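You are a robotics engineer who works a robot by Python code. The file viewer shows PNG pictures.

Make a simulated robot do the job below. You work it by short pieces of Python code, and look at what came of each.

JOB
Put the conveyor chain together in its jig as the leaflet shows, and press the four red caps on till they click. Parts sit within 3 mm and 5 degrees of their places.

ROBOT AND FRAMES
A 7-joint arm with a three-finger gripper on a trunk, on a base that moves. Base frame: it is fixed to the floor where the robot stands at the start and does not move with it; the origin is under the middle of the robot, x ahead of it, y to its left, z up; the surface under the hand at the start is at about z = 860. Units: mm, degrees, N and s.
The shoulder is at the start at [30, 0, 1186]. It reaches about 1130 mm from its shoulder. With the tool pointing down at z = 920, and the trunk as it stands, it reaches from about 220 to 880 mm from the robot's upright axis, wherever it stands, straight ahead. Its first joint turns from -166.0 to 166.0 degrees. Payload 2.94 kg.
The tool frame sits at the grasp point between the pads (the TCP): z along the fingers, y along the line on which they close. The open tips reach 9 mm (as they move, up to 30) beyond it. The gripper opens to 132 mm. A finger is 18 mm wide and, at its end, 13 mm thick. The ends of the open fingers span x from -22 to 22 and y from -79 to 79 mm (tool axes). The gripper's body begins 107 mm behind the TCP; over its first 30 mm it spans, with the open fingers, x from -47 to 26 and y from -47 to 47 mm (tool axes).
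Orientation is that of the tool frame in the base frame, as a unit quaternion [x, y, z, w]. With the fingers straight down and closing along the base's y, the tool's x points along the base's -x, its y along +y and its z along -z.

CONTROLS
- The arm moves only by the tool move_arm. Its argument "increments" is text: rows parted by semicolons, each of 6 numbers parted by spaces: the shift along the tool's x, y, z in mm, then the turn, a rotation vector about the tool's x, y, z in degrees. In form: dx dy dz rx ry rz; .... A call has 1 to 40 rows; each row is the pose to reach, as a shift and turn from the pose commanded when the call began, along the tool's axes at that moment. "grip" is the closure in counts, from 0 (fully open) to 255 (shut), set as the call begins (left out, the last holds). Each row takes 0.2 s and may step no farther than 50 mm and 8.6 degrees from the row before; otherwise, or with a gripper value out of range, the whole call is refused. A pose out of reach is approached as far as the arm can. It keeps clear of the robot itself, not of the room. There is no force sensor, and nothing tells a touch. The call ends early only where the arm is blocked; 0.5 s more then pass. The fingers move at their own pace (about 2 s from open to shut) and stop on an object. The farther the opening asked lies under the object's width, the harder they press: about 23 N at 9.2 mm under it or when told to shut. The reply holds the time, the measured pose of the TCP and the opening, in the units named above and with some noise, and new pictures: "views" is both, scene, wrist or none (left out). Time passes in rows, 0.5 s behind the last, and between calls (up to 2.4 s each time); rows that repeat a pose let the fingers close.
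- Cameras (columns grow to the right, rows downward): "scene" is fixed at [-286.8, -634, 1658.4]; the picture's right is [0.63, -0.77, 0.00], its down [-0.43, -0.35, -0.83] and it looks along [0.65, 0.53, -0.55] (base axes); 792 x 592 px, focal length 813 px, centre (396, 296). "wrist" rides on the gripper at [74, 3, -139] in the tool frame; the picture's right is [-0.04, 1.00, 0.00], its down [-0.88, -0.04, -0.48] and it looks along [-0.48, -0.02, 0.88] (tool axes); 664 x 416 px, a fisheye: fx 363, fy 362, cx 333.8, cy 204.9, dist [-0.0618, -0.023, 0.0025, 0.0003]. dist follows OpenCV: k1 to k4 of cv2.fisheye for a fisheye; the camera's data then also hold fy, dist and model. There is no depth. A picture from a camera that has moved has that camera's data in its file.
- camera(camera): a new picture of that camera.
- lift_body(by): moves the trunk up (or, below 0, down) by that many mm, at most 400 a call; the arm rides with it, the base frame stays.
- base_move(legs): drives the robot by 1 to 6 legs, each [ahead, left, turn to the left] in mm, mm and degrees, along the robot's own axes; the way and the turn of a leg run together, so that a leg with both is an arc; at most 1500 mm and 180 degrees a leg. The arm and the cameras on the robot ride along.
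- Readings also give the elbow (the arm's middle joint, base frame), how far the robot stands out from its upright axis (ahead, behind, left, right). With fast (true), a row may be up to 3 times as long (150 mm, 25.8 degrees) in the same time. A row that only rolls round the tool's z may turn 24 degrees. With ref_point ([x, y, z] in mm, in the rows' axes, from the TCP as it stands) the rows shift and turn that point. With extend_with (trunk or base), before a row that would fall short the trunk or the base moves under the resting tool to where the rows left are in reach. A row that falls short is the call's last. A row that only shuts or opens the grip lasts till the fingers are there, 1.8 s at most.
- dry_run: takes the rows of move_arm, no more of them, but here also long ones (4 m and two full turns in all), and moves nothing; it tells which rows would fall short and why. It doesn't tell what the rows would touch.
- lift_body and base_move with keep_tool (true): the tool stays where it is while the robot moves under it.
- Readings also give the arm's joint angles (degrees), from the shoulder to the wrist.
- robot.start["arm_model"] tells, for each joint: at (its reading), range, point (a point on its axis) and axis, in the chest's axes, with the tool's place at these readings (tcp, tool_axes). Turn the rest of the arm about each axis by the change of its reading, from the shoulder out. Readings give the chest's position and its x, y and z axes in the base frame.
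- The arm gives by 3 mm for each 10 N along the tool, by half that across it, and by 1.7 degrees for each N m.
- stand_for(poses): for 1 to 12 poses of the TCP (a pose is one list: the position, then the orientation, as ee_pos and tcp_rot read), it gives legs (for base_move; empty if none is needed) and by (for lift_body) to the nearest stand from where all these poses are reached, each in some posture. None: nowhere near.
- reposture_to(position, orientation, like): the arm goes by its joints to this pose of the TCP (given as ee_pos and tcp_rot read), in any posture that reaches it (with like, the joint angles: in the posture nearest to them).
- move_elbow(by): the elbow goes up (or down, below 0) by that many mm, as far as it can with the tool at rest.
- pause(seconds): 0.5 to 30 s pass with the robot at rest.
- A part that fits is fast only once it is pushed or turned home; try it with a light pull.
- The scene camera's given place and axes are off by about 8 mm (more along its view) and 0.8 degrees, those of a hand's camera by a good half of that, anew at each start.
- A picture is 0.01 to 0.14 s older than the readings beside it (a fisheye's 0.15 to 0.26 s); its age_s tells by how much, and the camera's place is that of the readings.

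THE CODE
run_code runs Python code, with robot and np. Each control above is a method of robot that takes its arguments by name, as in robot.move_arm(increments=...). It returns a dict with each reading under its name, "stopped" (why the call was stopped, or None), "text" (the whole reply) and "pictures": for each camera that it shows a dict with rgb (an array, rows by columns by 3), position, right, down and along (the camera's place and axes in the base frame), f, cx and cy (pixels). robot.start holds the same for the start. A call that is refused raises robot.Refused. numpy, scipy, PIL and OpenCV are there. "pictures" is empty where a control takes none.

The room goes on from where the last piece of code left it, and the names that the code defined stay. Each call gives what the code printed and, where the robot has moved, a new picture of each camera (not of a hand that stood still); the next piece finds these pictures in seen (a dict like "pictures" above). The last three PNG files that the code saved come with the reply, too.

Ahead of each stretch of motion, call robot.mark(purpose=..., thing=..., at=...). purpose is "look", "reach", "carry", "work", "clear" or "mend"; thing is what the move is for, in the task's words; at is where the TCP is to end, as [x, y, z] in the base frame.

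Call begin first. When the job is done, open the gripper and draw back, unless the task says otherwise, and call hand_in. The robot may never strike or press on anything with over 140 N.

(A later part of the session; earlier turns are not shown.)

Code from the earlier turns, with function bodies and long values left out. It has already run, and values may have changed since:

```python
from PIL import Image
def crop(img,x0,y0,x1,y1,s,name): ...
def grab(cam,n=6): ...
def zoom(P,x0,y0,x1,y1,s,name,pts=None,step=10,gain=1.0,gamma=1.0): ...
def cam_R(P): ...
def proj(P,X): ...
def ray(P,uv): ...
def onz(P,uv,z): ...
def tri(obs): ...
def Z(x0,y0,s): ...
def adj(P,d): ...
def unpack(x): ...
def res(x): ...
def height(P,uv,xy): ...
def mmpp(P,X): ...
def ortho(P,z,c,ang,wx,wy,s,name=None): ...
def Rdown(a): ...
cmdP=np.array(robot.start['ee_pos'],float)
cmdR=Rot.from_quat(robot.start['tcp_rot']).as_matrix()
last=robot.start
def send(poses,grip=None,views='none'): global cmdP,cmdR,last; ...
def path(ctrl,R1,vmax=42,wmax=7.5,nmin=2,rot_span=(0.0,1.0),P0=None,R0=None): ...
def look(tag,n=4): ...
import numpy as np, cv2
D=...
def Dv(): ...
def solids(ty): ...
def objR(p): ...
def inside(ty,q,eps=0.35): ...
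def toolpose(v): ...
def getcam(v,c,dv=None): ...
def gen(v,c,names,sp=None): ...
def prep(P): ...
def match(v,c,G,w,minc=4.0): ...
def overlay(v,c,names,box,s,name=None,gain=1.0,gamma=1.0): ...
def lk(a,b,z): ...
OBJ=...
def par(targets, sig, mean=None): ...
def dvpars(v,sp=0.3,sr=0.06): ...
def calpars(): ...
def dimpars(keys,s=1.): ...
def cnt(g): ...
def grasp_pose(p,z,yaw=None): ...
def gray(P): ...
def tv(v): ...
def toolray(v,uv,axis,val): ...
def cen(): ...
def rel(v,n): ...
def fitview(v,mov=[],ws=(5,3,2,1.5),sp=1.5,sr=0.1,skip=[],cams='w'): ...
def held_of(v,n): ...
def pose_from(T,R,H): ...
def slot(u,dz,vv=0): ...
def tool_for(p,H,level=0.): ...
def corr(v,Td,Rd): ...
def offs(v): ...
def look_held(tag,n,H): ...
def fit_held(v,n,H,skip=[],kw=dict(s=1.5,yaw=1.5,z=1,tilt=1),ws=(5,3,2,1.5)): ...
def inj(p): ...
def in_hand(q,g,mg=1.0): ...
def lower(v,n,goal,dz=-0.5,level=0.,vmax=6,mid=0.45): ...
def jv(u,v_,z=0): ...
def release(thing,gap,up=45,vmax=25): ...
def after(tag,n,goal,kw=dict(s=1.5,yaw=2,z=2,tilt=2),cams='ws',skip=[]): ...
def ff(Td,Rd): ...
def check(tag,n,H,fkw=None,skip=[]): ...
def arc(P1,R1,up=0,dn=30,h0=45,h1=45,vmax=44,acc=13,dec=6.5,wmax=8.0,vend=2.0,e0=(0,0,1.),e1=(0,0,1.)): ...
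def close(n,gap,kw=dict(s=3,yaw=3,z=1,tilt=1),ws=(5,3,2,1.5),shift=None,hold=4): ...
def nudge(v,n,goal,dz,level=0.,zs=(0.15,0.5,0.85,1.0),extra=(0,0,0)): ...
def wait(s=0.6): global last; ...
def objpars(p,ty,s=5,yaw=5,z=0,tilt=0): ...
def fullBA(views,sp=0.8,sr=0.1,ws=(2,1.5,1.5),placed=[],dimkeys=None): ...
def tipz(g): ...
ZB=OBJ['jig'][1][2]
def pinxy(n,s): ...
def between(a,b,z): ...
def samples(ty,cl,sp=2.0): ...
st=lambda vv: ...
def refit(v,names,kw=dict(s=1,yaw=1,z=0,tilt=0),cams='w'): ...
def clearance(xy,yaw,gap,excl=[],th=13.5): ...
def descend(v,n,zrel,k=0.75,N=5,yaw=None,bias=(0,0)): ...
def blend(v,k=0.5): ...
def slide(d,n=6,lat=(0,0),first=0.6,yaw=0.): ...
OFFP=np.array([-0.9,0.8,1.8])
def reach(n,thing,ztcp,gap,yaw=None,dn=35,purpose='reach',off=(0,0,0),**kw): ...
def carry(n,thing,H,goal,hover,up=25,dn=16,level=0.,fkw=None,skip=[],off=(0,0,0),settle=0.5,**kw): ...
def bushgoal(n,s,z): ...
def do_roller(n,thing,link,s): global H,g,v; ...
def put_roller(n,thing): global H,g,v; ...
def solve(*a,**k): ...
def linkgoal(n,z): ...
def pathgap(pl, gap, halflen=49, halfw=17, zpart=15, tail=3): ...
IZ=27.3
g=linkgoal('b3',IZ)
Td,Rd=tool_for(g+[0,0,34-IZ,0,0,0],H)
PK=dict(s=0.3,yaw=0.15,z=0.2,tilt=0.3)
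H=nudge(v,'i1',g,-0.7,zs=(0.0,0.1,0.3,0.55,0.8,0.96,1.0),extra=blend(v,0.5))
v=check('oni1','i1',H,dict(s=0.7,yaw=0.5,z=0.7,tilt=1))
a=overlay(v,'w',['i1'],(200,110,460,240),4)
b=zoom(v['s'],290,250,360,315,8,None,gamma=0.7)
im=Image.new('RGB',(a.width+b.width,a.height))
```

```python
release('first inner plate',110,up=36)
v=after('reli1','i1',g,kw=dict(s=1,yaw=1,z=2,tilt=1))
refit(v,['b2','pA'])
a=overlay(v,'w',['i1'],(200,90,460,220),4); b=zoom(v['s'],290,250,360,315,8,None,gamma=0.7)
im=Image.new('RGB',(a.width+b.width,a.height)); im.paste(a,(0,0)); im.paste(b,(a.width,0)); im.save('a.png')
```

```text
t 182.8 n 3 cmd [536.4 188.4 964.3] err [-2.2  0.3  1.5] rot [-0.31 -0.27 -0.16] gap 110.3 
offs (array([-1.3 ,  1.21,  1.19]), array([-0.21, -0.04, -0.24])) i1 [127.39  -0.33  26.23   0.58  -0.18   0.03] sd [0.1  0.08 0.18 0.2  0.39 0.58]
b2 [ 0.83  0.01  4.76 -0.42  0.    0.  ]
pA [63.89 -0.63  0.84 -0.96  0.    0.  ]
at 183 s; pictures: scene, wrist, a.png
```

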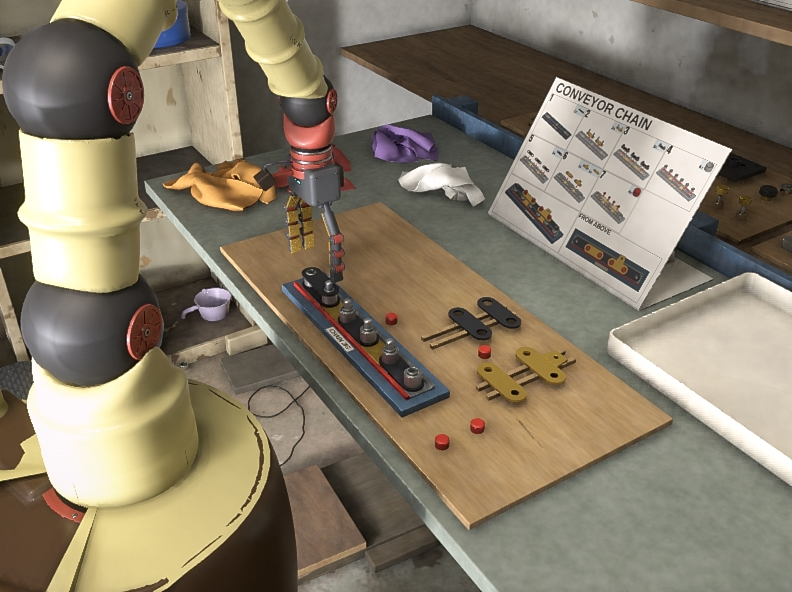

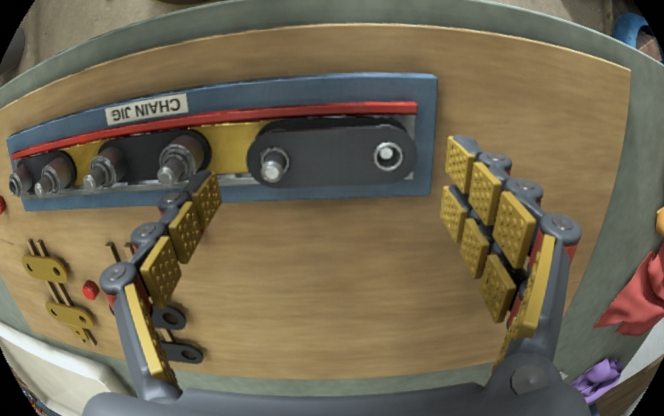

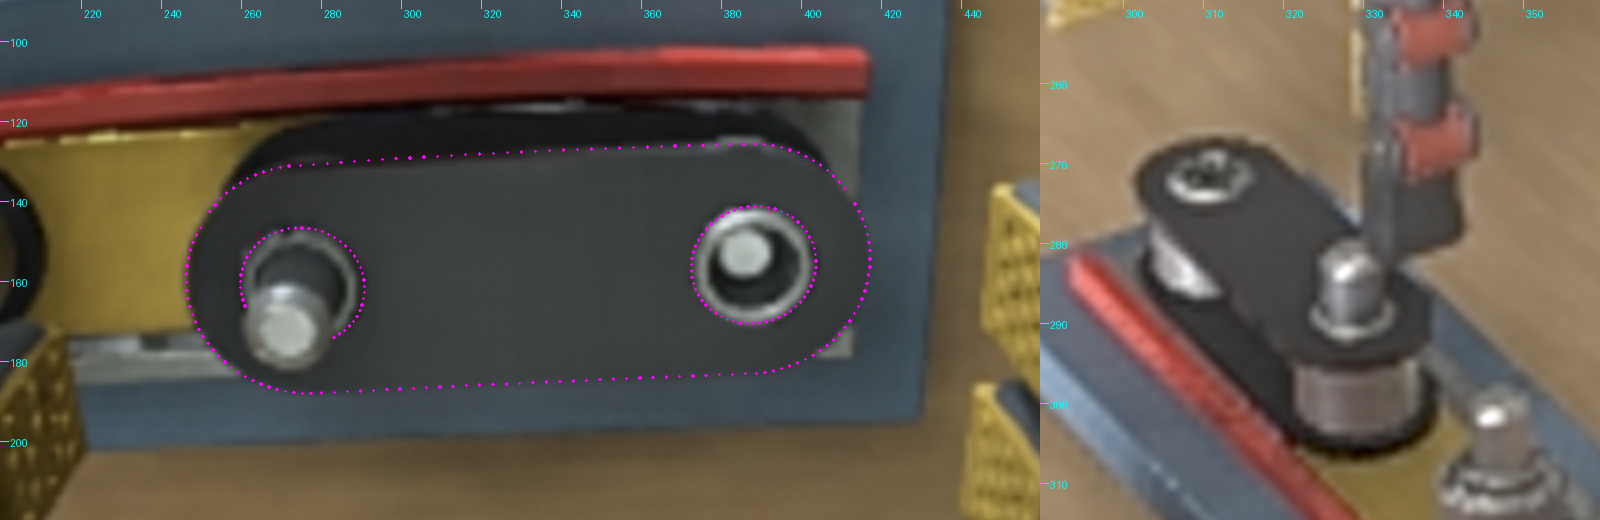

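```python
IZ=26.6
def pick_plate(n,thing,opening=110,zrel=15.0,off=(0.5,-0.5,1.4)):
    global v,H
    v=reach(n,thing,OBJ[n][1][2]+zrel,None if abs(last['finger_gap']-opening)<1.5 else opening,dn=24,h0=20,h1=35,off=off)
    refit(v,[n]); r_=rel(v,n)[0]; print(r_)
    if np.abs(r_[:2]).max()>4.5: print('OFF TARGET'); return False
    v,H=close(n,84,shift=(0.6*(r_[0]-0.3),0.6*(r_[1]-0.6),float(np.clip(r_[2]-zrel-0.5,-2,2.5))),hold=6,kw=dict(s=3,yaw=3,z=1,tilt=0.4))
    return 94<last['finger_gap']<99
if pick_plate('i2','second inner plate'):
    g=linkgoal('b2',IZ); print(inj(g))
    Td,Rd=tool_for(g+[0,0,34-IZ,0,0,0],H); print(pathgap(arc(*ff(Td,Rd),up=18,dn=26,h0=55,h1=16),96))
    v=carry('i2','second inner plate',H,g,34-IZ,up=18,dn=26,h0=55,h1=16,fkw=PK,off=(0.6,-0.3,0.3),dec=5)
    overlay(v,'w',['i2'],(190,100,480,260),3,'a.png');
```

```text
t 185.5 n 12 cmd [632.9 -51.8 895.3] err [-0.1  0.4  1.9] rot [ 0.02 -0.14 -0.22] gap 110.3 
offs (array([-0.34,  0.88,  3.21]), array([ 0.12, -0.08, -0.08])) rel (array([-0.12, -0.57, 15.01]), array([ 0.08, -0.03, -0.02]))
i2 [ -70.12 -169.75   -5.48    0.02    0.      0.  ]
[-0.19 -0.74 14.97]
t 187.5 n 6 cmd [632.9 -52.7 895.8] err [-0.6 -0.4  1.9] rot [-0.09 -0.13 -0.11] gap 96.3 
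offs (array([-0.79,  0.6 ,  1.9 ]), array([ 0.11, -0.07, -0.07])) rel (array([-0.32,  0.66, 14.11]), array([ 0.02,  0.38, -0.1 ])) moved [ 0.03  0.28  0.12 -0.05 -0.07 -0.41]
[ 0.83  0.01 26.6  -0.42  0.    0.  ]
7.3
t 190.6 n 13 cmd [494.6  69.  934.9] err [-0.8 -0.   0.6] rot [-0.08 -0.01 -0.09] gap 96.3 
t 191.1 err [-0.8  0.1  0.6] gap 96.3
dvw [ 0.67  0.72  0.25  0.06 -0.19 -0.02] offs (array([-0.54,  1.67,  1.53]), array([-0.07,  0.1 , -0.17])) rel (array([-0.31,  0.63, 14.12]), array([ 0.04,  0.5 , -0.18])) sd [0.08 0.07 0.11 0.14 0.21 0.25]
in jig [ 1.77  0.63 33.42 -0.57 -0.21 -0.38]
at 191 s; pictures: scene, wrist, a.png
```

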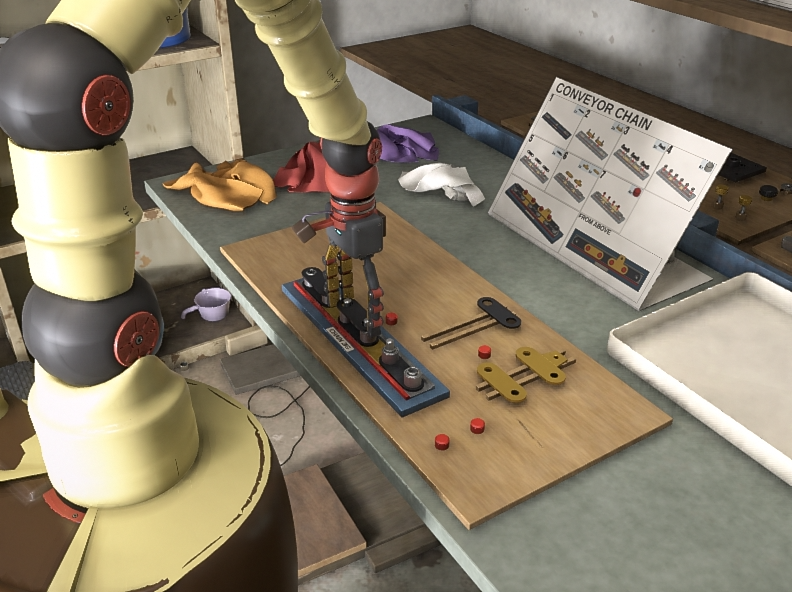

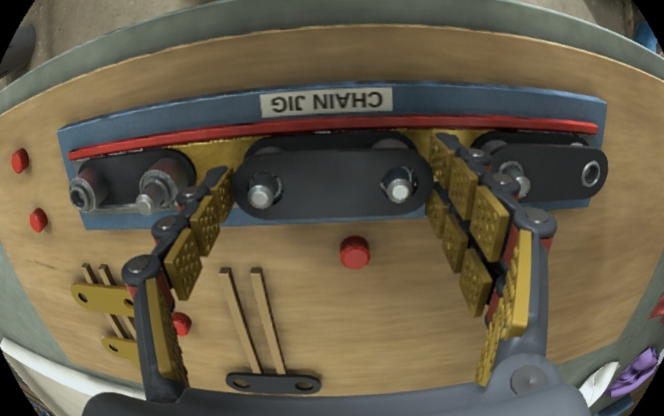

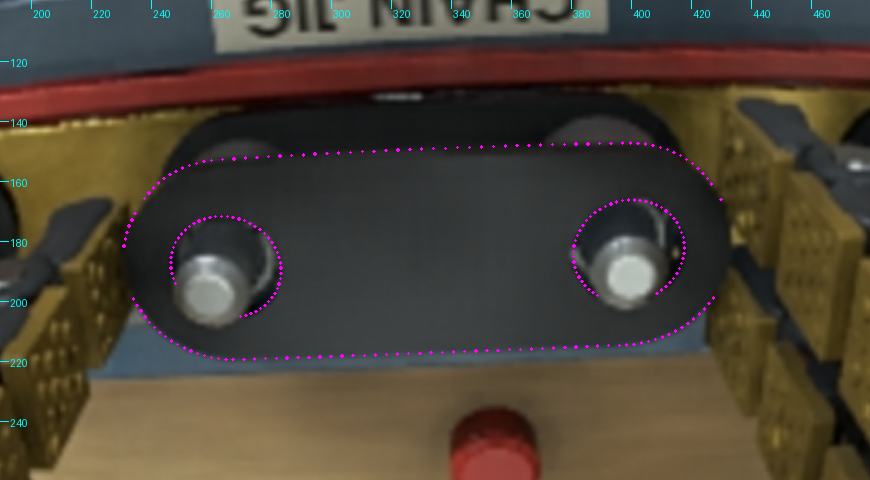

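```python
def put_inner(n,thing):
    global v,H
    H=nudge(v,n,g,-0.7,zs=(0.0,0.1,0.3,0.55,0.8,0.96,1.0),extra=blend(v,0.5)); v=check('on'+n,n,H,dict(s=0.4,yaw=0.3,z=0.5,tilt=0.7))
    if inj(v['objs'][n][1])[2]>27.8: print('NOT DOWN'); return
    release(thing,110,up=36)
    v=after('rel'+n,n,g,kw=dict(s=1,yaw=1,z=2,tilt=1))
put_inner('i2','second inner plate')
refit(v,['b1','pB','pA'])
a=overlay(v,'w',['i2'],(200,90,460,220),3); b=zoom(v['s'],310,280,400,355,5.2,None,gamma=0.7)
im=Image.new('RGB',(a.width+b.width,a.height)); im.paste(a,(0,0)); im.paste(b,(a.width,0)); im.save('a.png')
```

```text
t 192.7 n 7 cmd [494.8  68.2 927.4] err [-1.4  0.3  1.9] rot [-0.22 -0.1  -0.02] gap 96.3 
dvw [ 0.22  0.62  0.58  0.06 -0.22 -0.05] offs (array([-0.59,  1.46,  2.51]), array([-0.15,  0.03,  0.15])) rel (array([-0.32,  1.16, 14.11]), array([0.11, 0.71, 0.27])) sd [0.12 0.1  0.19 0.24 0.39 0.42]
in jig [ 1.44  0.09 26.89 -0.02 -0.56 -0.66]
t 194.4 n 3 cmd [494.8  68.2 963.4] err [1.5 0.7 1.4] rot [-0.22 -0.1  -0.02] gap 110.4 
offs (array([1.04, 0.9 , 1.22]), array([-0.17, -0.04,  0.14])) i2 [ 0.71 -0.56 26.35 -0.2  -0.09 -0.21] sd [0.1  0.08 0.19 0.2  0.4  0.54]
b1 [-126.6    -0.1     4.58   -0.3     0.      0.  ]
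pB [-63.06  -0.41   0.68   0.74   0.     0.  ]
pA [64.24 -0.66  0.84 -1.12  0.    0.  ]
at 194 s; pictures: scene, wrist, a.png
```

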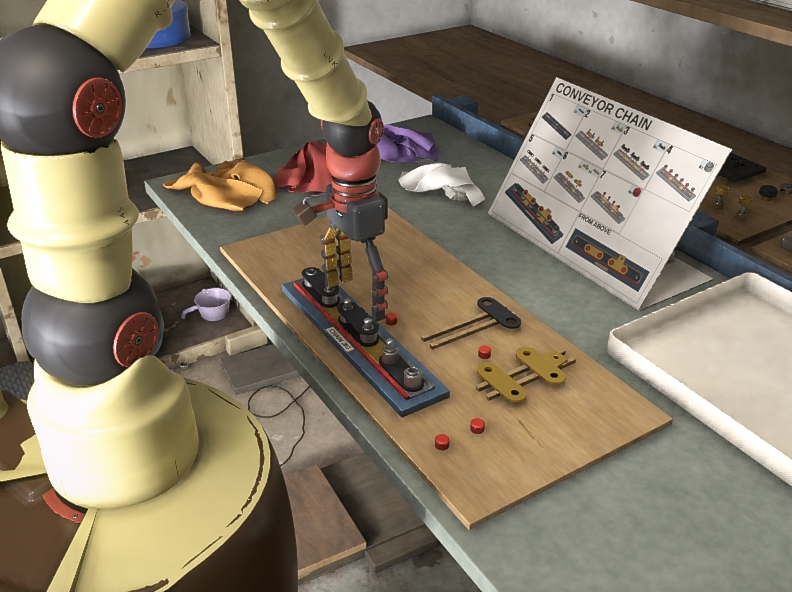

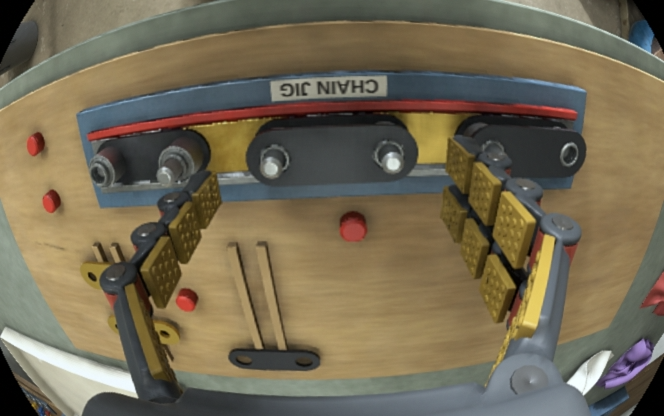

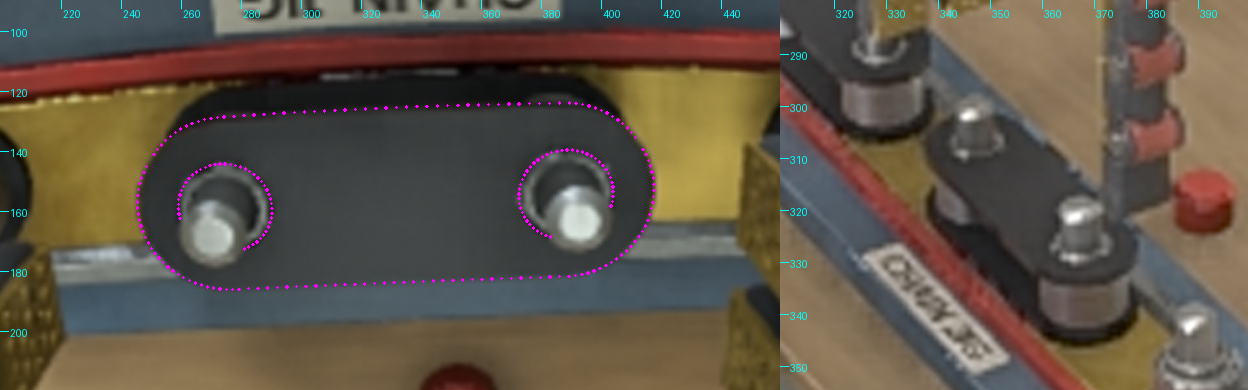

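```python
if pick_plate('i3','third inner plate',off=(0.5,-0.3,1.0)):
    g=linkgoal('b1',IZ); print(inj(g))
    Td,Rd=tool_for(g+[0,0,34-IZ,0,0,0],H); print(pathgap(arc(*ff(Td,Rd),up=18,dn=26,h0=50,h1=16),96))
    v=carry('i3','third inner plate',H,g,34-IZ,up=18,dn=26,h0=50,h1=16,fkw=PK,off=(0.5,0,0.0),dec=5)
    overlay(v,'w',['i3'],(190,100,480,260),3,'a.png');
```

```text
t 197.3 n 12 cmd [689.6 -71.6 895.7] err [-1.2 -1.2  1.4] rot [-0.   -0.26 -0.26] gap 110.4 
offs (array([-1.85, -1.02,  1.58]), array([ 0.14, -0.05, -0.16])) rel (array([-0.87,  1.91, 13.78]), array([ 0.16, -0.  , -0.01]))
i3 [ -70.23 -229.4    -5.48   -0.06    0.      0.  ]
[-0.8   1.89 13.67]
t 198.5 n 6 cmd [690.5 -71.1 897.5] err [-1.3  0.3  1.3] rot [ 0.02 -0.14 -0.26] gap 96.3 
offs (array([-2.01, -0.34,  1.98]), array([ 0.07, -0.12, -0.15])) rel (array([-0.08,  0.58, 16.03]), array([ 0.14,  0.27, -0.06])) moved [-0.3   0.22 -0.02  0.01 -0.11 -0.34]
[-126.6   -0.1   26.6   -0.3    0.     0. ]
9.3
t 201.7 n 14 cmd [453.9 -51.9 937.2] err [-0.8 -0.2  2. ] rot [-0.08 -0.01 -0.33] gap 96.3 
t 202.2 err [-1.  -0.1  2. ] gap 96.3
dvw [-0.04  0.76  0.56  0.02 -0.09 -0.04] offs (array([-0.64,  0.54,  2.17]), array([ 0.05,  0.19, -0.21])) rel (array([-0.08,  0.62, 16.06]), array([ 0.13,  0.32, -0.03])) sd [0.08 0.07 0.11 0.14 0.21 0.26]
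in jig [-126.92    0.09   34.34   -0.53   -0.18   -0.07]
at 202 s; pictures: scene, wrist, a.png
```

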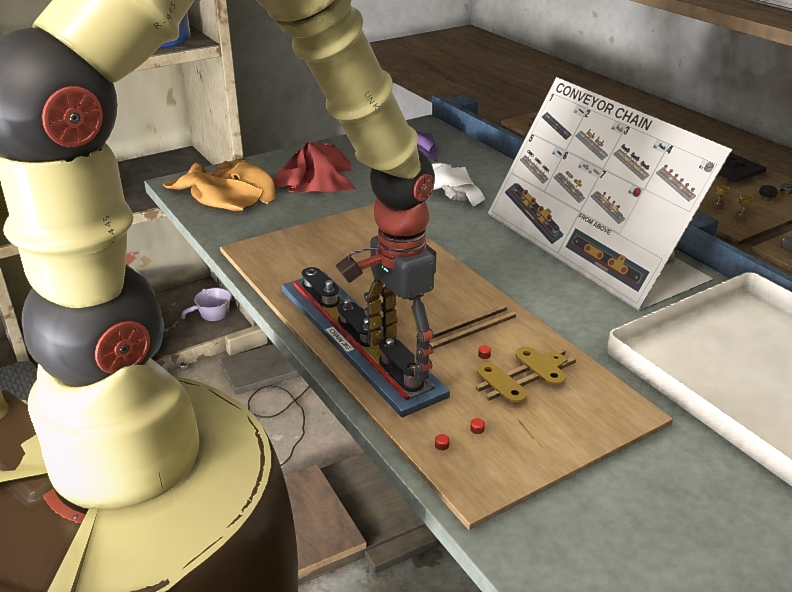

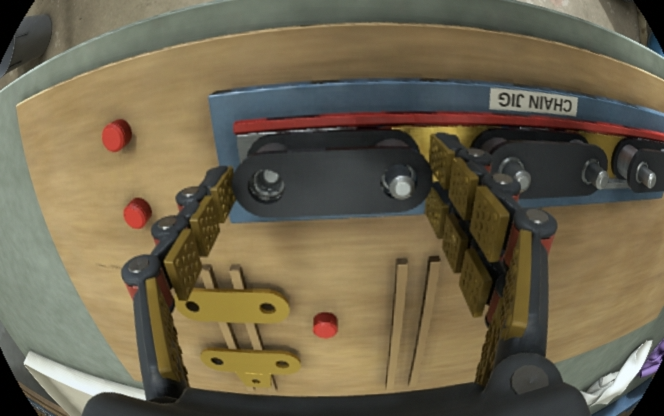

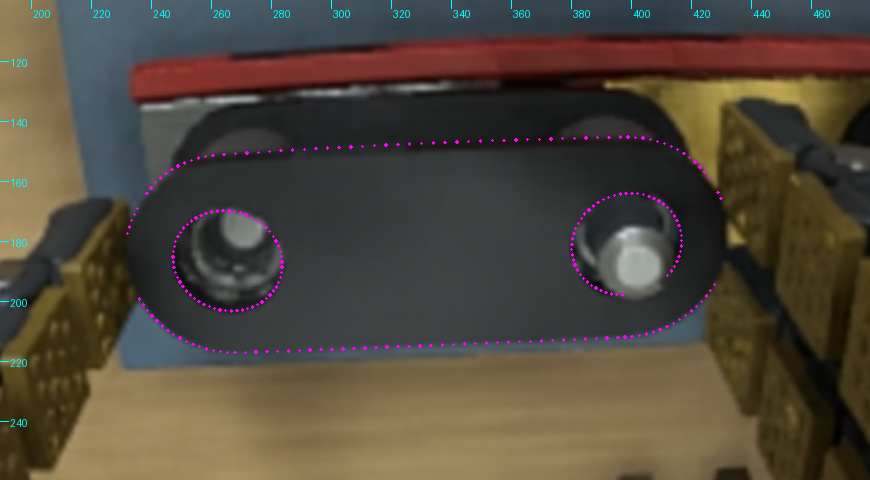

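```python
put_inner('i3','third inner plate')
refit(v,['pB','o1','o2','c2'])
a=overlay(v,'w',['i3'],(200,90,460,220),3); b=zoom(v['s'],350,320,440,395,5.2,None,gamma=0.7)
im=Image.new('RGB',(a.width+b.width,a.height)); im.paste(a,(0,0)); im.paste(b,(a.width,0)); im.save('a.png')
for yaw in(0,180,90,-90):
    print(yaw,clearance(OBJ['o1'][1][:2],OBJ['o1'][1][3]+yaw,106 if yaw in(0,180) else 46,['o1']),clearance(OBJ['o2'][1][:2],OBJ['o2'][1][3]+yaw,106,['o2']) if yaw in(0,180) else '')
```

```text
t 203.7 n 7 cmd [454.1 -51.9 928.7] err [-0.7 -0.9  2.6] rot [ 0.02 -0.03  0.14] gap 96.3 
dvw [ 0.13  0.38  0.25  0.06 -0.11 -0.02] offs (array([-0.82,  0.66,  3.29]), array([0.13, 0.21, 0.02])) rel (array([-0.19,  0.65, 16.22]), array([0.02, 0.38, 0.06])) sd [0.11 0.09 0.19 0.21 0.37 0.42]
in jig [-126.73    0.01   26.86   -0.17   -0.1    -0.31]
t 205.2 n 3 cmd [454.1 -51.9 964.7] err [-1.9 -1.3  2.5] rot [ 0.02 -0.03  0.14] gap 110.5 
offs (array([-2.15,  0.07,  2.77]), array([0.08, 0.06, 0.05])) i3 [-126.66   -0.83   26.18    0.03    0.43    1.62] sd [0.11 0.08 0.2  0.21 0.39 0.49]
pB [-62.9   -0.55   0.68   0.92   0.     0.  ]
o1 [-214.7  -119.68   -5.48   -0.08    0.      0.  ]
o2 [-214.7  -194.28   -5.48   -0.18    0.      0.  ]
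c2 [-140.55 -145.9   -13.24  -71.19    0.      0.  ]
0 [('c2', 0.0)] [('c2', 17.9)]
180 [('c2', 9.0)] []
90 [] 
-90 []
at 205 s; pictures: scene, wrist, a.png
```

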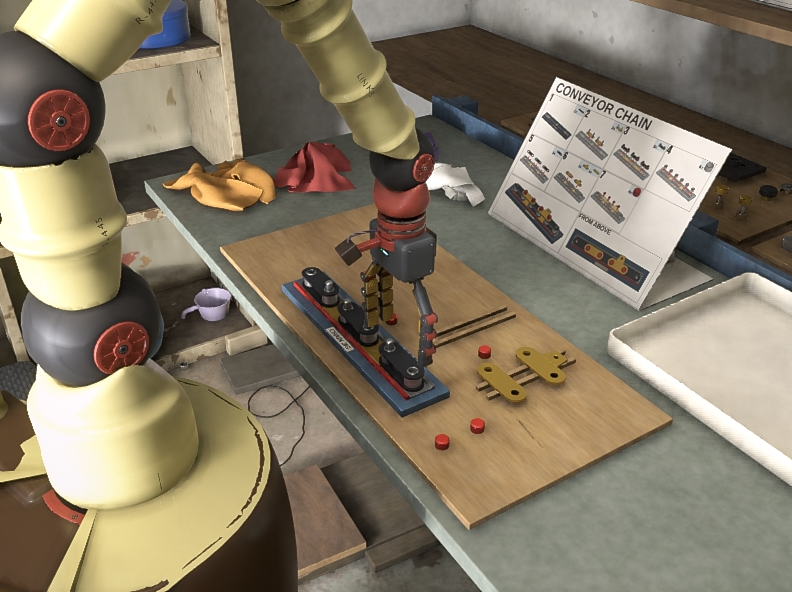

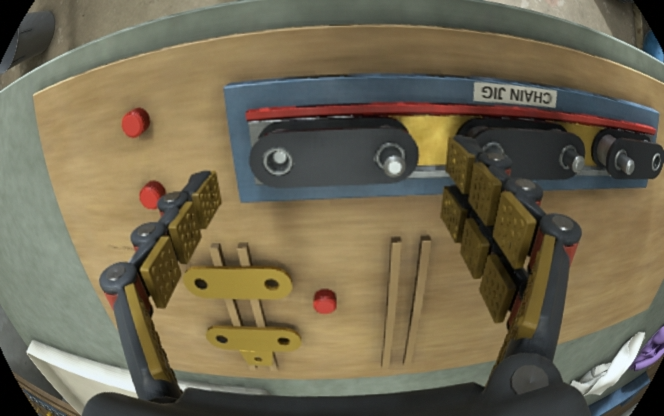

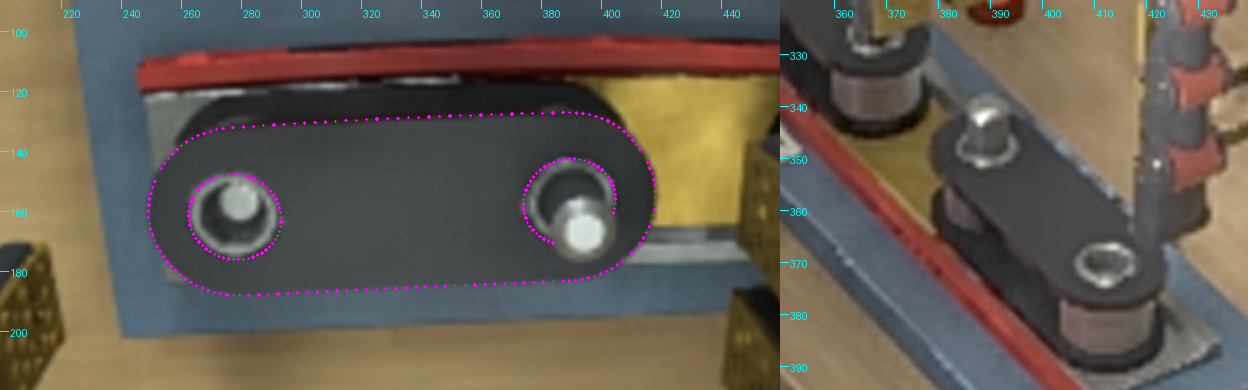

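```python
bias=jv(-1.3,2.3)
v=reach('o1','plain outer plate',OBJ['o1'][1][2]+26,104.5,dn=14,h0=15,h1=25,off=np.array([0.3,-0.3,0.8])-bias)
wait(0.5); v=look('ato1'); v['objs']=dict(OBJ); solve([(v,'w',list(OBJ))],dvpars(v,1.5,0.1),ws=(5,3,2,1.5))
refit(v,['o1','c2']); print(offs(v),rel(v,'o1'),rel(v,'c2'))
overlay(v,'w',list(OBJ),(190,100,520,280),3.5,'a.png');
```

```text
t 208.0 n 9 cmd [ 536.6 -173.5  906.9] err [-1.9 -1.3  2.6] rot [ 0.13 -0.16 -0.11] gap 104.4 
offs (array([-1.54, -1.12,  1.73]), array([0.36, 0.05, 0.01])) rel (array([-2.74,  3.07, 25.13]), array([-0.01,  0.16,  0.17]))
t 208.5 err [-1.9 -1.3  2.5] gap 104.4
o1 [-214.82 -119.65   -5.48    0.06    0.      0.  ]
c2 [-140.55 -145.9   -13.24  -71.19    0.      0.  ]
(array([-1.87,  0.02,  2.1 ]), array([0.34, 0.01, 0.03])) (array([-3.38,  1.97, 25.5 ]), array([0.12, 0.11, 0.16])) (array([-29.57,  76.24,  33.42]), array([-71.14,   0.11,   0.16]))
at 209 s; pictures: scene, wrist, a.png
```

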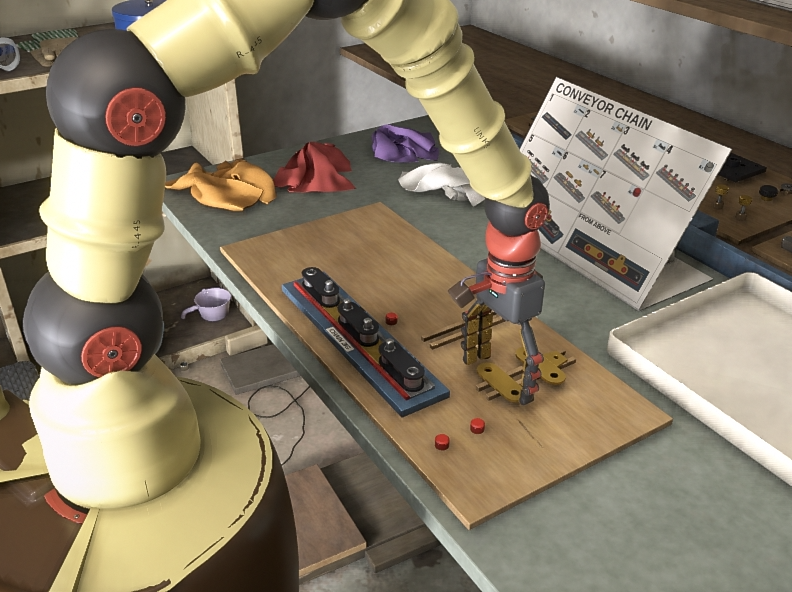

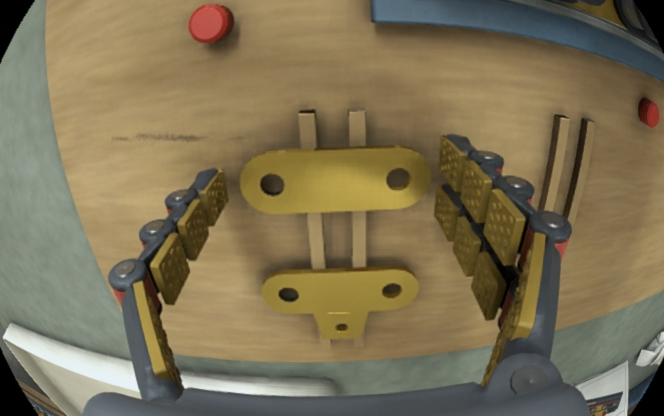

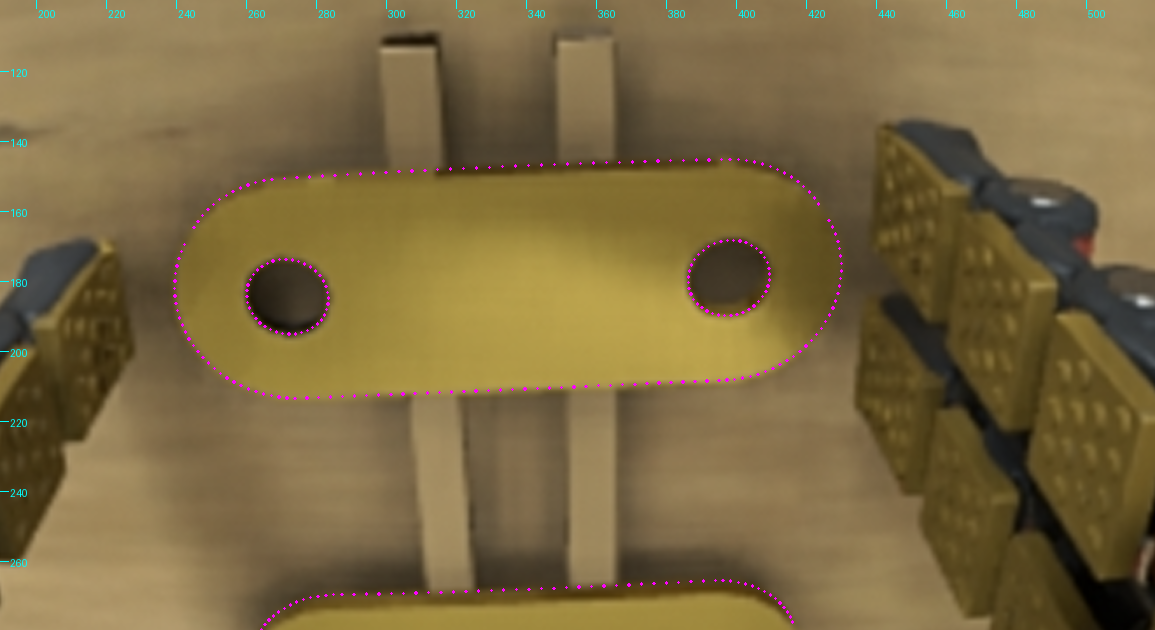

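```python
P0=cmdP.copy(); d=cmdR@np.array([-1.0,-0.3,0])
send([(P0+d*k-[0,0,9.6*z],cmdR) for k,z in[(0.7,0.15),(1,0.55),(1,0.9),(1,1)]])
v=look('ato1'); v['objs']=dict(OBJ); solve([(v,'w',list(OBJ))],dvpars(v,1.5,0.1),ws=(5,3,2,1.5)); r_=rel(v,'o1')[0]; print(offs(v),r_)
if 14<r_[2]<19:
    v,H=close('o1',84,shift=(0.6*(r_[0]-0.3),0.5*(r_[1]-0.6),float(np.clip(r_[2]-16.6,-2,2))),hold=5,kw=dict(s=3,yaw=3,z=1,tilt=0.4))
    overlay(v,'w',['o1'],(190,100,480,260),3,'a.png');
```

```text
t 209.5 n 4 cmd [ 537.5 -174.2  897.3] err [ 0.1 -1.   1.5] rot [ 0.13 -0.16 -0.11] gap 104.4 
(array([-1.03,  0.51,  2.22]), array([0.28, 0.04, 0.  ])) [-1.72  1.58 16.02]
t 210.6 n 5 cmd [ 538.8 -174.1  897.8] err [-0.8 -0.2  0.9] rot [ 0.13 -0.16 -0.11] gap 96.2 
offs (array([-1.58,  0.99,  1.33]), array([0.3 , 0.08, 0.  ])) rel (array([-1.08,  0.55, 15.34]), array([0.17, 0.59, 0.1 ])) moved [-0.2  -0.21  0.36  0.03 -0.14 -0.39]
at 211 s; pictures: scene, wrist, a.png
```

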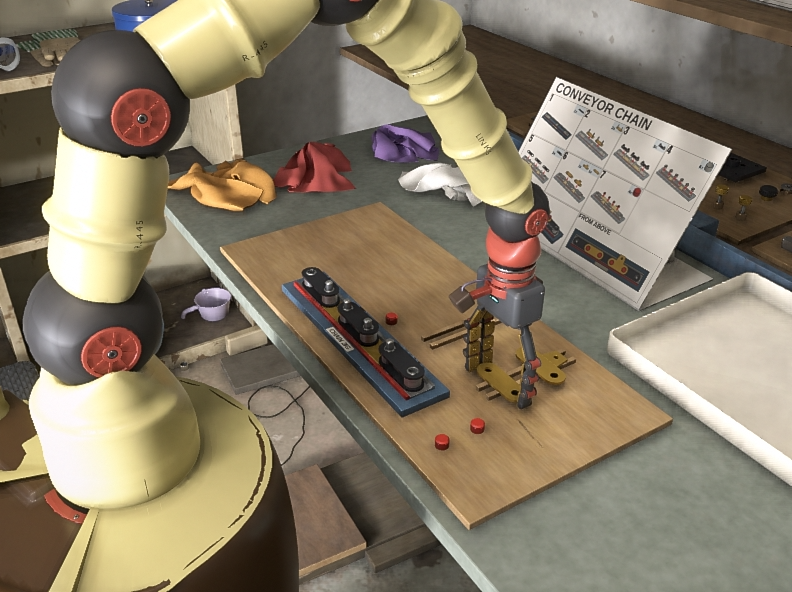

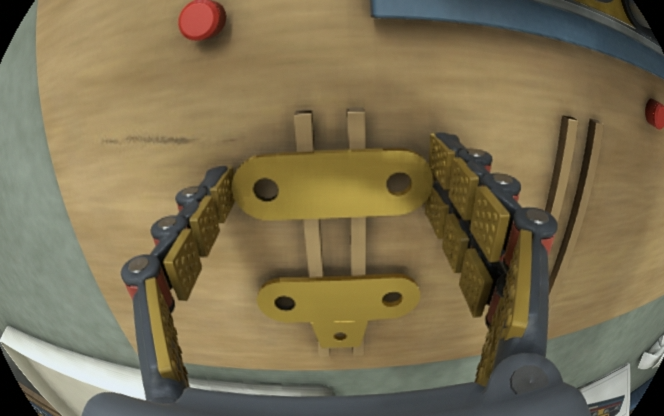

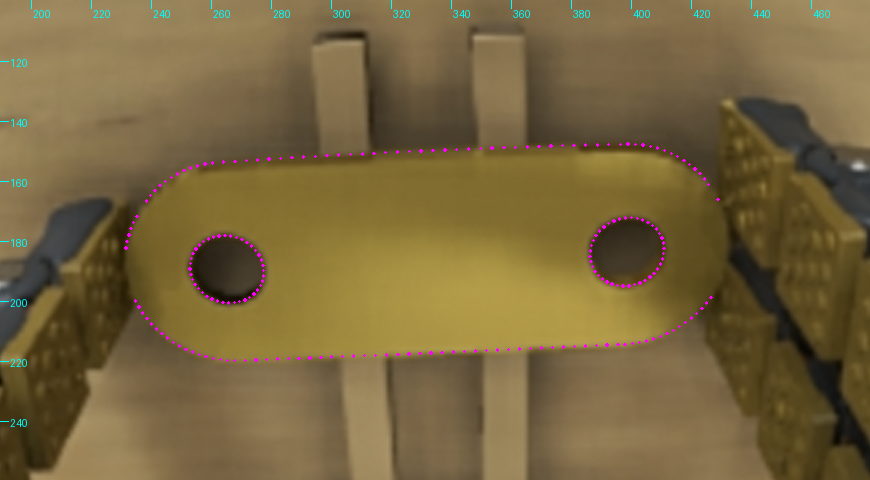

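```python
D['oh']=6.2
OZ=30.8
g=linkgoal('pA',OZ); print(inj(g))
Td,Rd=tool_for(g+[0,0,49.3-OZ,0,0,0],H); print(pathgap(arc(*ff(Td,Rd),up=20,dn=14,h0=62,h1=14),96))
v=carry('o1','plain outer plate',H,g,49.3-OZ,up=20,dn=14,h0=62,h1=14,fkw=dict(s=0.7,yaw=0.5,z=0.4,tilt=0.5),off=(0.3,-0.2,0.0),dec=5)
overlay(v,'w',list(OBJ),(190,100,480,260),4,'a.png');
```

```text
[64.24 -0.66 30.8  -1.12  0.    0.  ]
14.6
t 214.7 n 16 cmd [515.3 129.1 951.8] err [-1.2  0.4  2.3] rot [-0.   -0.26 -0.05] gap 96.2 
t 215.2 err [-1.3  0.4  2.3] gap 96.2
dvw [ 1.47  1.97  1.68  0.13 -0.21 -0.12] offs (array([-1.04,  1.24,  1.84]), array([-0.05,  0.03, -0.02])) rel (array([-1.12,  0.56, 15.49]), array([0.12, 1.15, 0.16])) sd [0.09 0.07 0.17 0.17 0.32 0.34]
in jig [64.65 -0.07 49.19 -1.2  -0.75 -0.94]
at 215 s; pictures: scene, wrist, a.png
```

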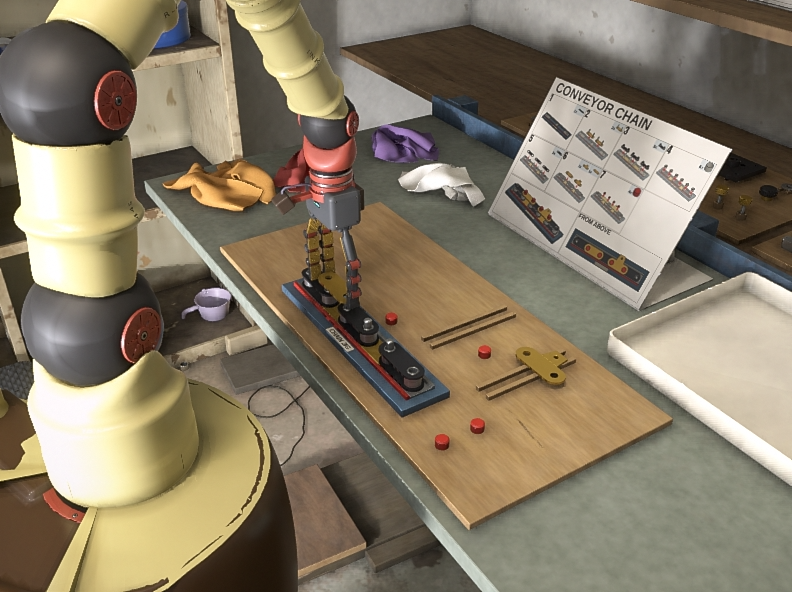

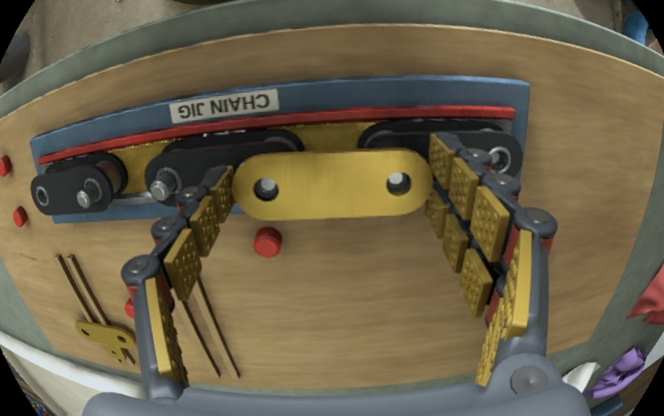

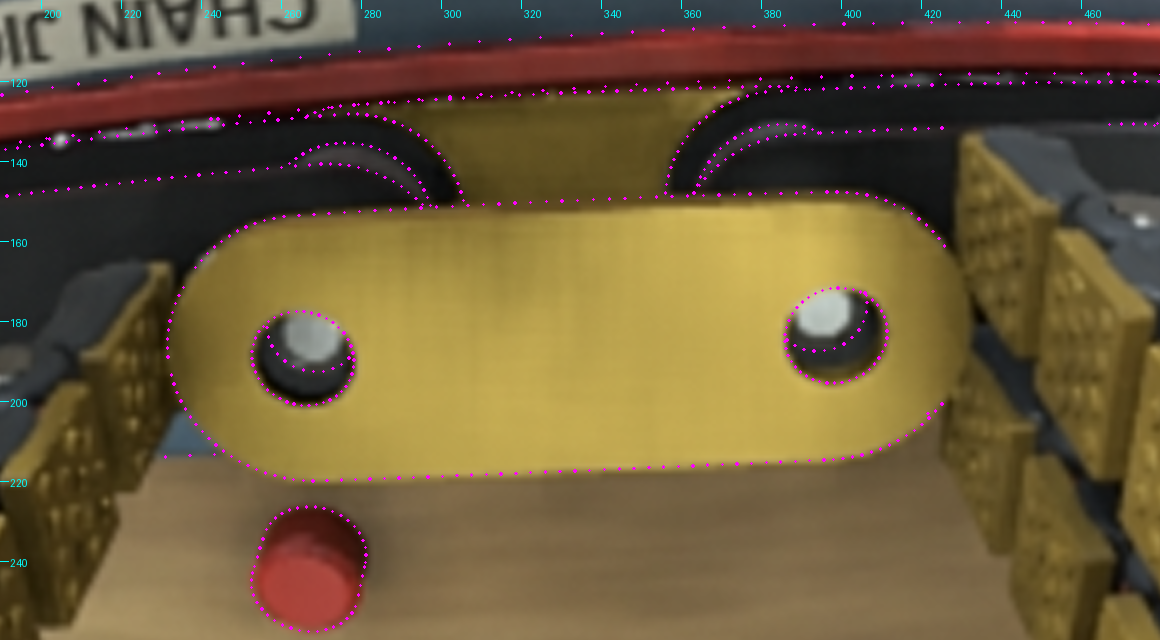

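```python
def put_outer(n,thing):
    global v,H
    K=dict(s=0.5,yaw=0.4,z=0.7,tilt=1)
    H=nudge(v,n,g,40.3-OZ,zs=(0.03,0.15,0.4,0.7,0.93,1.0),extra=blend(v,0.5)); v=check('on'+n,n,H,K)
    q=inj(v['objs'][n][1]); e=inj(g)-q
    if q[2]>42.2: print('BLOCKED'); return False
    tip=tipz(96.3)-rel(v,n)[0][2]; zt=30.6+max(tip,0.2)
    slide(min(q[2],41.2)-zt,3,lat=0.5*e[:2]); v=check('in'+n,n,H,K); print('aimed',zt)
    return inj(v['objs'][n][1])[2]<zt+1.8
if put_outer('o1','plain outer plate'):
    release('plain outer plate',110,up=30)
    v=after('relo1','o1',g,kw=dict(s=1,yaw=1,z=2,tilt=1.5))
a=overlay(v,'w',['o1'],(200,90,460,240),3); b=zoom(v['s'],295,260,385,345,5.2,None,gamma=0.7)
im=Image.new('RGB',(a.width+b.width,a.height)); im.paste(a,(0,0)); im.paste(b,(a.width,0)); im.save('a.png')
```

```text
t 216.7 n 6 cmd [515.4 128.6 942.9] err [-1.  -0.7  1.3] rot [-0.16  0.05 -0.01] gap 96.2 
dvw [ 0.53  1.22  0.46  0.14 -0.19  0.  ] offs (array([-0.92,  1.07,  2.39]), array([-0.17,  0.1 , -0.01])) rel (array([-1.22,  0.55, 15.66]), array([0.14, 1.82, 0.17])) sd [0.09 0.07 0.19 0.19 0.39 0.44]
in jig [64.1  -0.63 40.69 -1.08 -0.9  -1.58]
t 217.5 n 3 cmd [515.4 128.7 935.8] err [-1.2  1.   4. ] rot [-0.16  0.05 -0.01] gap 96.2 
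dvw [ 0.74  1.39  0.4   0.14 -0.26 -0.07] offs (array([-0.42,  1.06,  4.77]), array([-0.23,  0.25,  0.03])) rel (array([-1.  ,  0.57, 15.55]), array([0.24, 1.62, 0.32])) sd [0.1  0.08 0.19 0.21 0.39 0.44]
in jig [64.32 -0.87 36.07 -0.93 -1.03 -1.19]
aimed 33.58381762391916
at 218 s; pictures: scene, wrist, a.png
```

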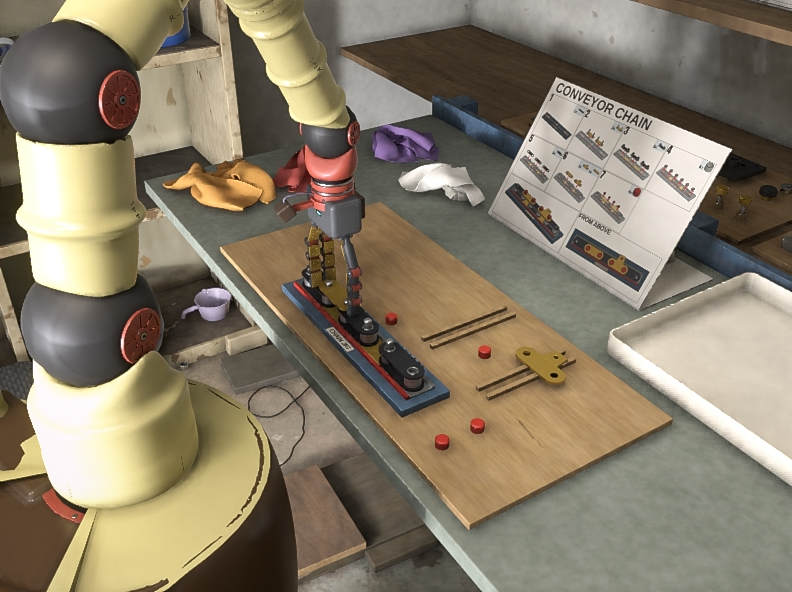

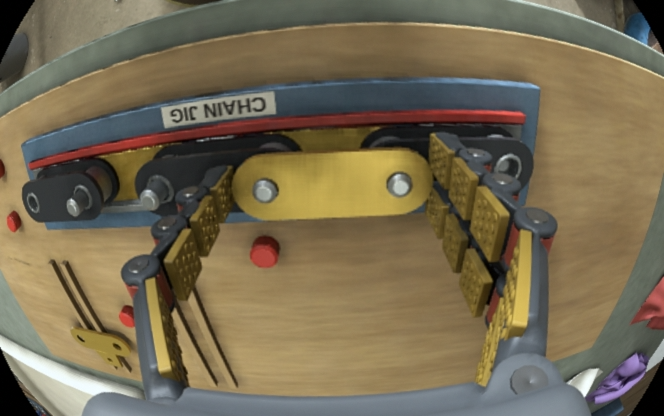

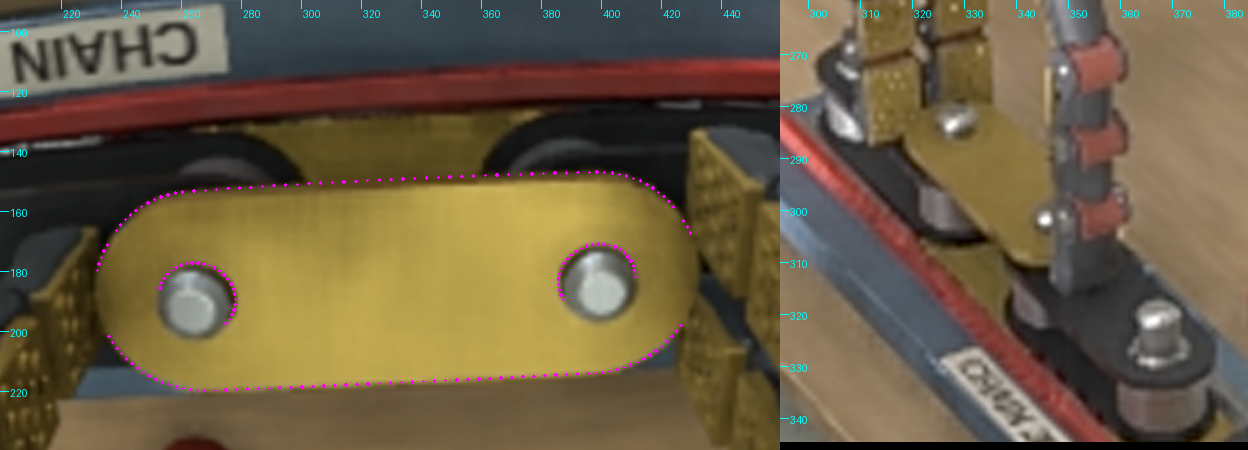

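```python
def release2(thing,gap,ease,up,hold=4):
    robot.mark(purpose='clear',thing=thing,at=[float(a) for a in cmdP+[0,0,up]])
    P1=cmdP+[0,0,ease]
    send([(P1,cmdR)]*hold+path([cmdP+[0,0,up]],cmdR,vmax=25,P0=P1),grip=cnt(gap))
release2('plain outer plate',110,1.8,30,hold=5)
v=after('relo1','o1',g,kw=dict(s=1,yaw=1,z=2,tilt=1.5))
a=overlay(v,'w',['o1'],(200,90,460,240),3); b=zoom(v['s'],295,260,385,345,5.2,None,gamma=0.7)
im=Image.new('RGB',(a.width+b.width,a.height)); im.paste(a,(0,0)); im.paste(b,(a.width,0)); im.save('a.png')
```

```text
t 219.4 n 7 cmd [515.4 128.7 965.8] err [ 0.7 -0.2  0.9] rot [-0.16  0.05 -0.01] gap 110.6 
offs (array([ 0.19,  0.7 , -0.12]), array([-0.15,  0.17,  0.02])) o1 [64.27 -0.69 31.47 -0.78 -0.25 -0.31] sd [0.09 0.07 0.19 0.19 0.41 0.55]
at 219 s; pictures: scene, wrist, a.png
```

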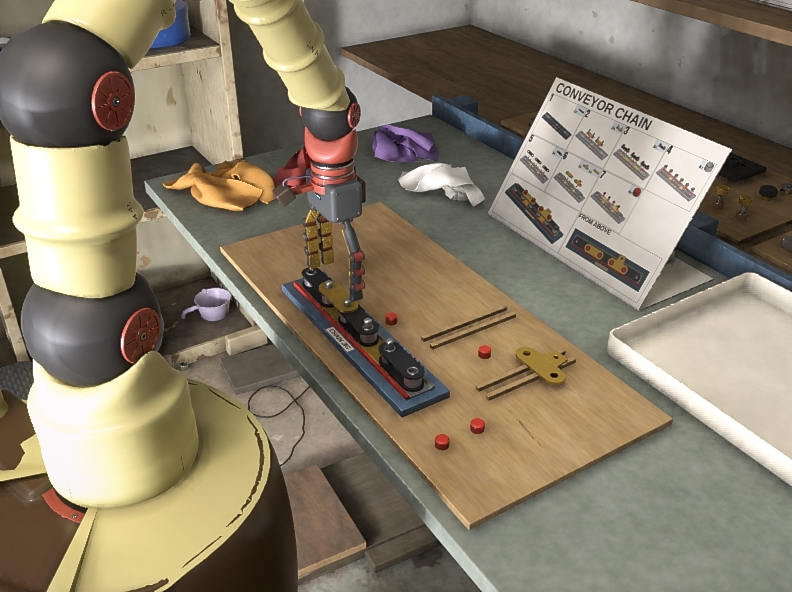

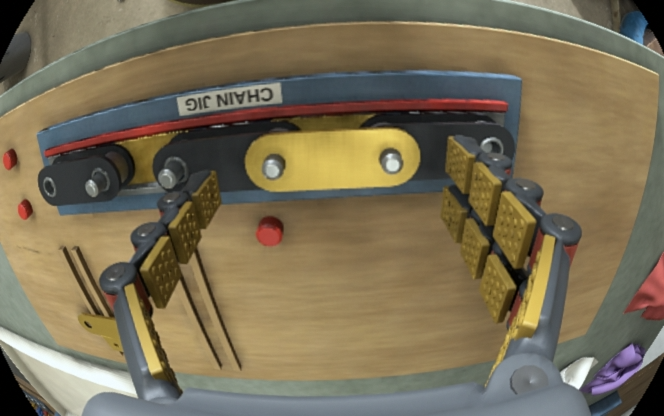

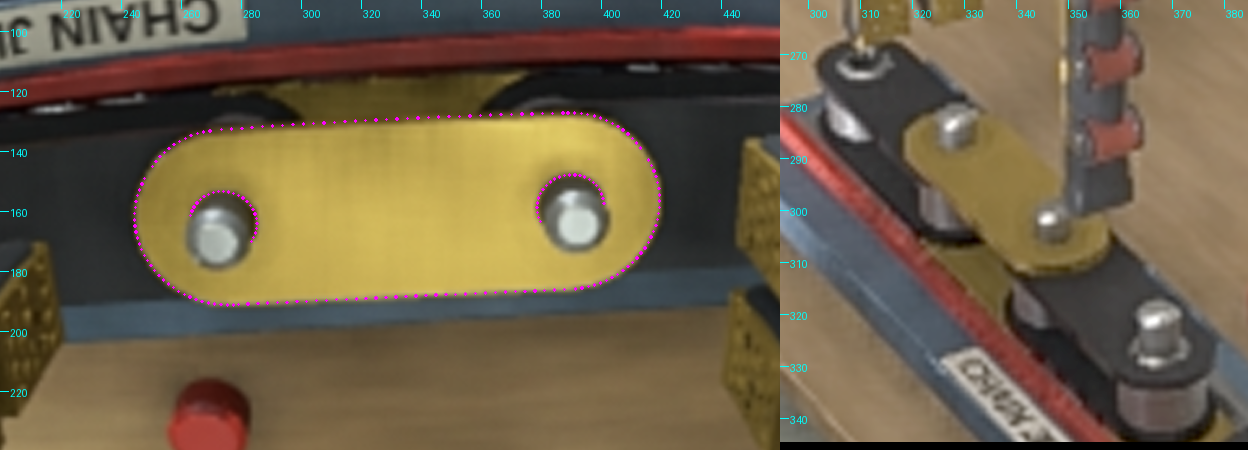

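```python
OZ=31.3
refit(v,['pB'])
if pick_plate('o2','outer plate with tab',zrel=16.6,off=(-0.3,-0.7,0.6)):
    g=linkgoal('pB',OZ); print(inj(g))
    Td,Rd=tool_for(g+[0,0,49.5-OZ,0,0,0],H); print(pathgap(arc(*ff(Td,Rd),up=20,dn=14,h0=55,h1=14),96))
    v=carry('o2','outer plate with tab',H,g,49.5-OZ,up=20,dn=14,h0=55,h1=14,fkw=dict(s=0.7,yaw=0.5,z=0.4,tilt=1.5),off=(0.2,0,0.0),dec=5)
    overlay(v,'w',list(OBJ),(190,100,480,290),3.5,'a.png');
```

```text
pB [-63.    -0.41   0.68   0.61   0.     0.  ]
t 223.1 n 14 cmd [ 610.4 -196.7  897.7] err [-0.3 -0.4  2.2] rot [-0.06  0.1  -0.02] gap 110.6 
offs (array([-2.22, -1.06,  2.19]), array([-0.01,  0.15, -0.12])) rel (array([-0.62,  1.49, 16.38]), array([ 0.12,  0.13, -0.22]))
o2 [-214.49 -194.24   -5.48   -0.13    0.      0.  ]
[-0.53  1.51 16.22]
t 224.3 n 6 cmd [ 611.1 -196.4  898.5] err [-0.6 -0.   2. ] rot [-0.04  0.21 -0.02] gap 96.3 
offs (array([-1.59,  1.37,  1.32]), array([-0.04,  0.16, -0.07])) rel (array([-0.58,  0.67, 16.86]), array([-0.55,  0.5 , -0.27])) moved [ 0.93  1.8  -0.47 -0.66 -0.11 -0.34]
[-63.    -0.41  31.3    0.61   0.     0.  ]
15.9
t 228.3 n 14 cmd [474.5   8.2 953.5] err [-1.8 -0.   1.2] rot [ 0.11 -0.28  0.05] gap 96.3 
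t 228.8 err [-1.7 -0.   1.1] gap 96.3
dvw [ 0.65 -0.43 -0.41  0.23 -0.13 -0.09] offs (array([-1.07,  1.32,  1.7 ]), array([0.17, 0.16, 0.06])) rel (array([-0.59,  0.64, 17.04]), array([-0.43,  1.61, -0.55])) sd [0.09 0.07 0.2  0.18 0.41 0.38]
in jig [-62.68   0.16  49.22   0.78   0.06  -1.49]
at 229 s; pictures: scene, wrist, a.png
```

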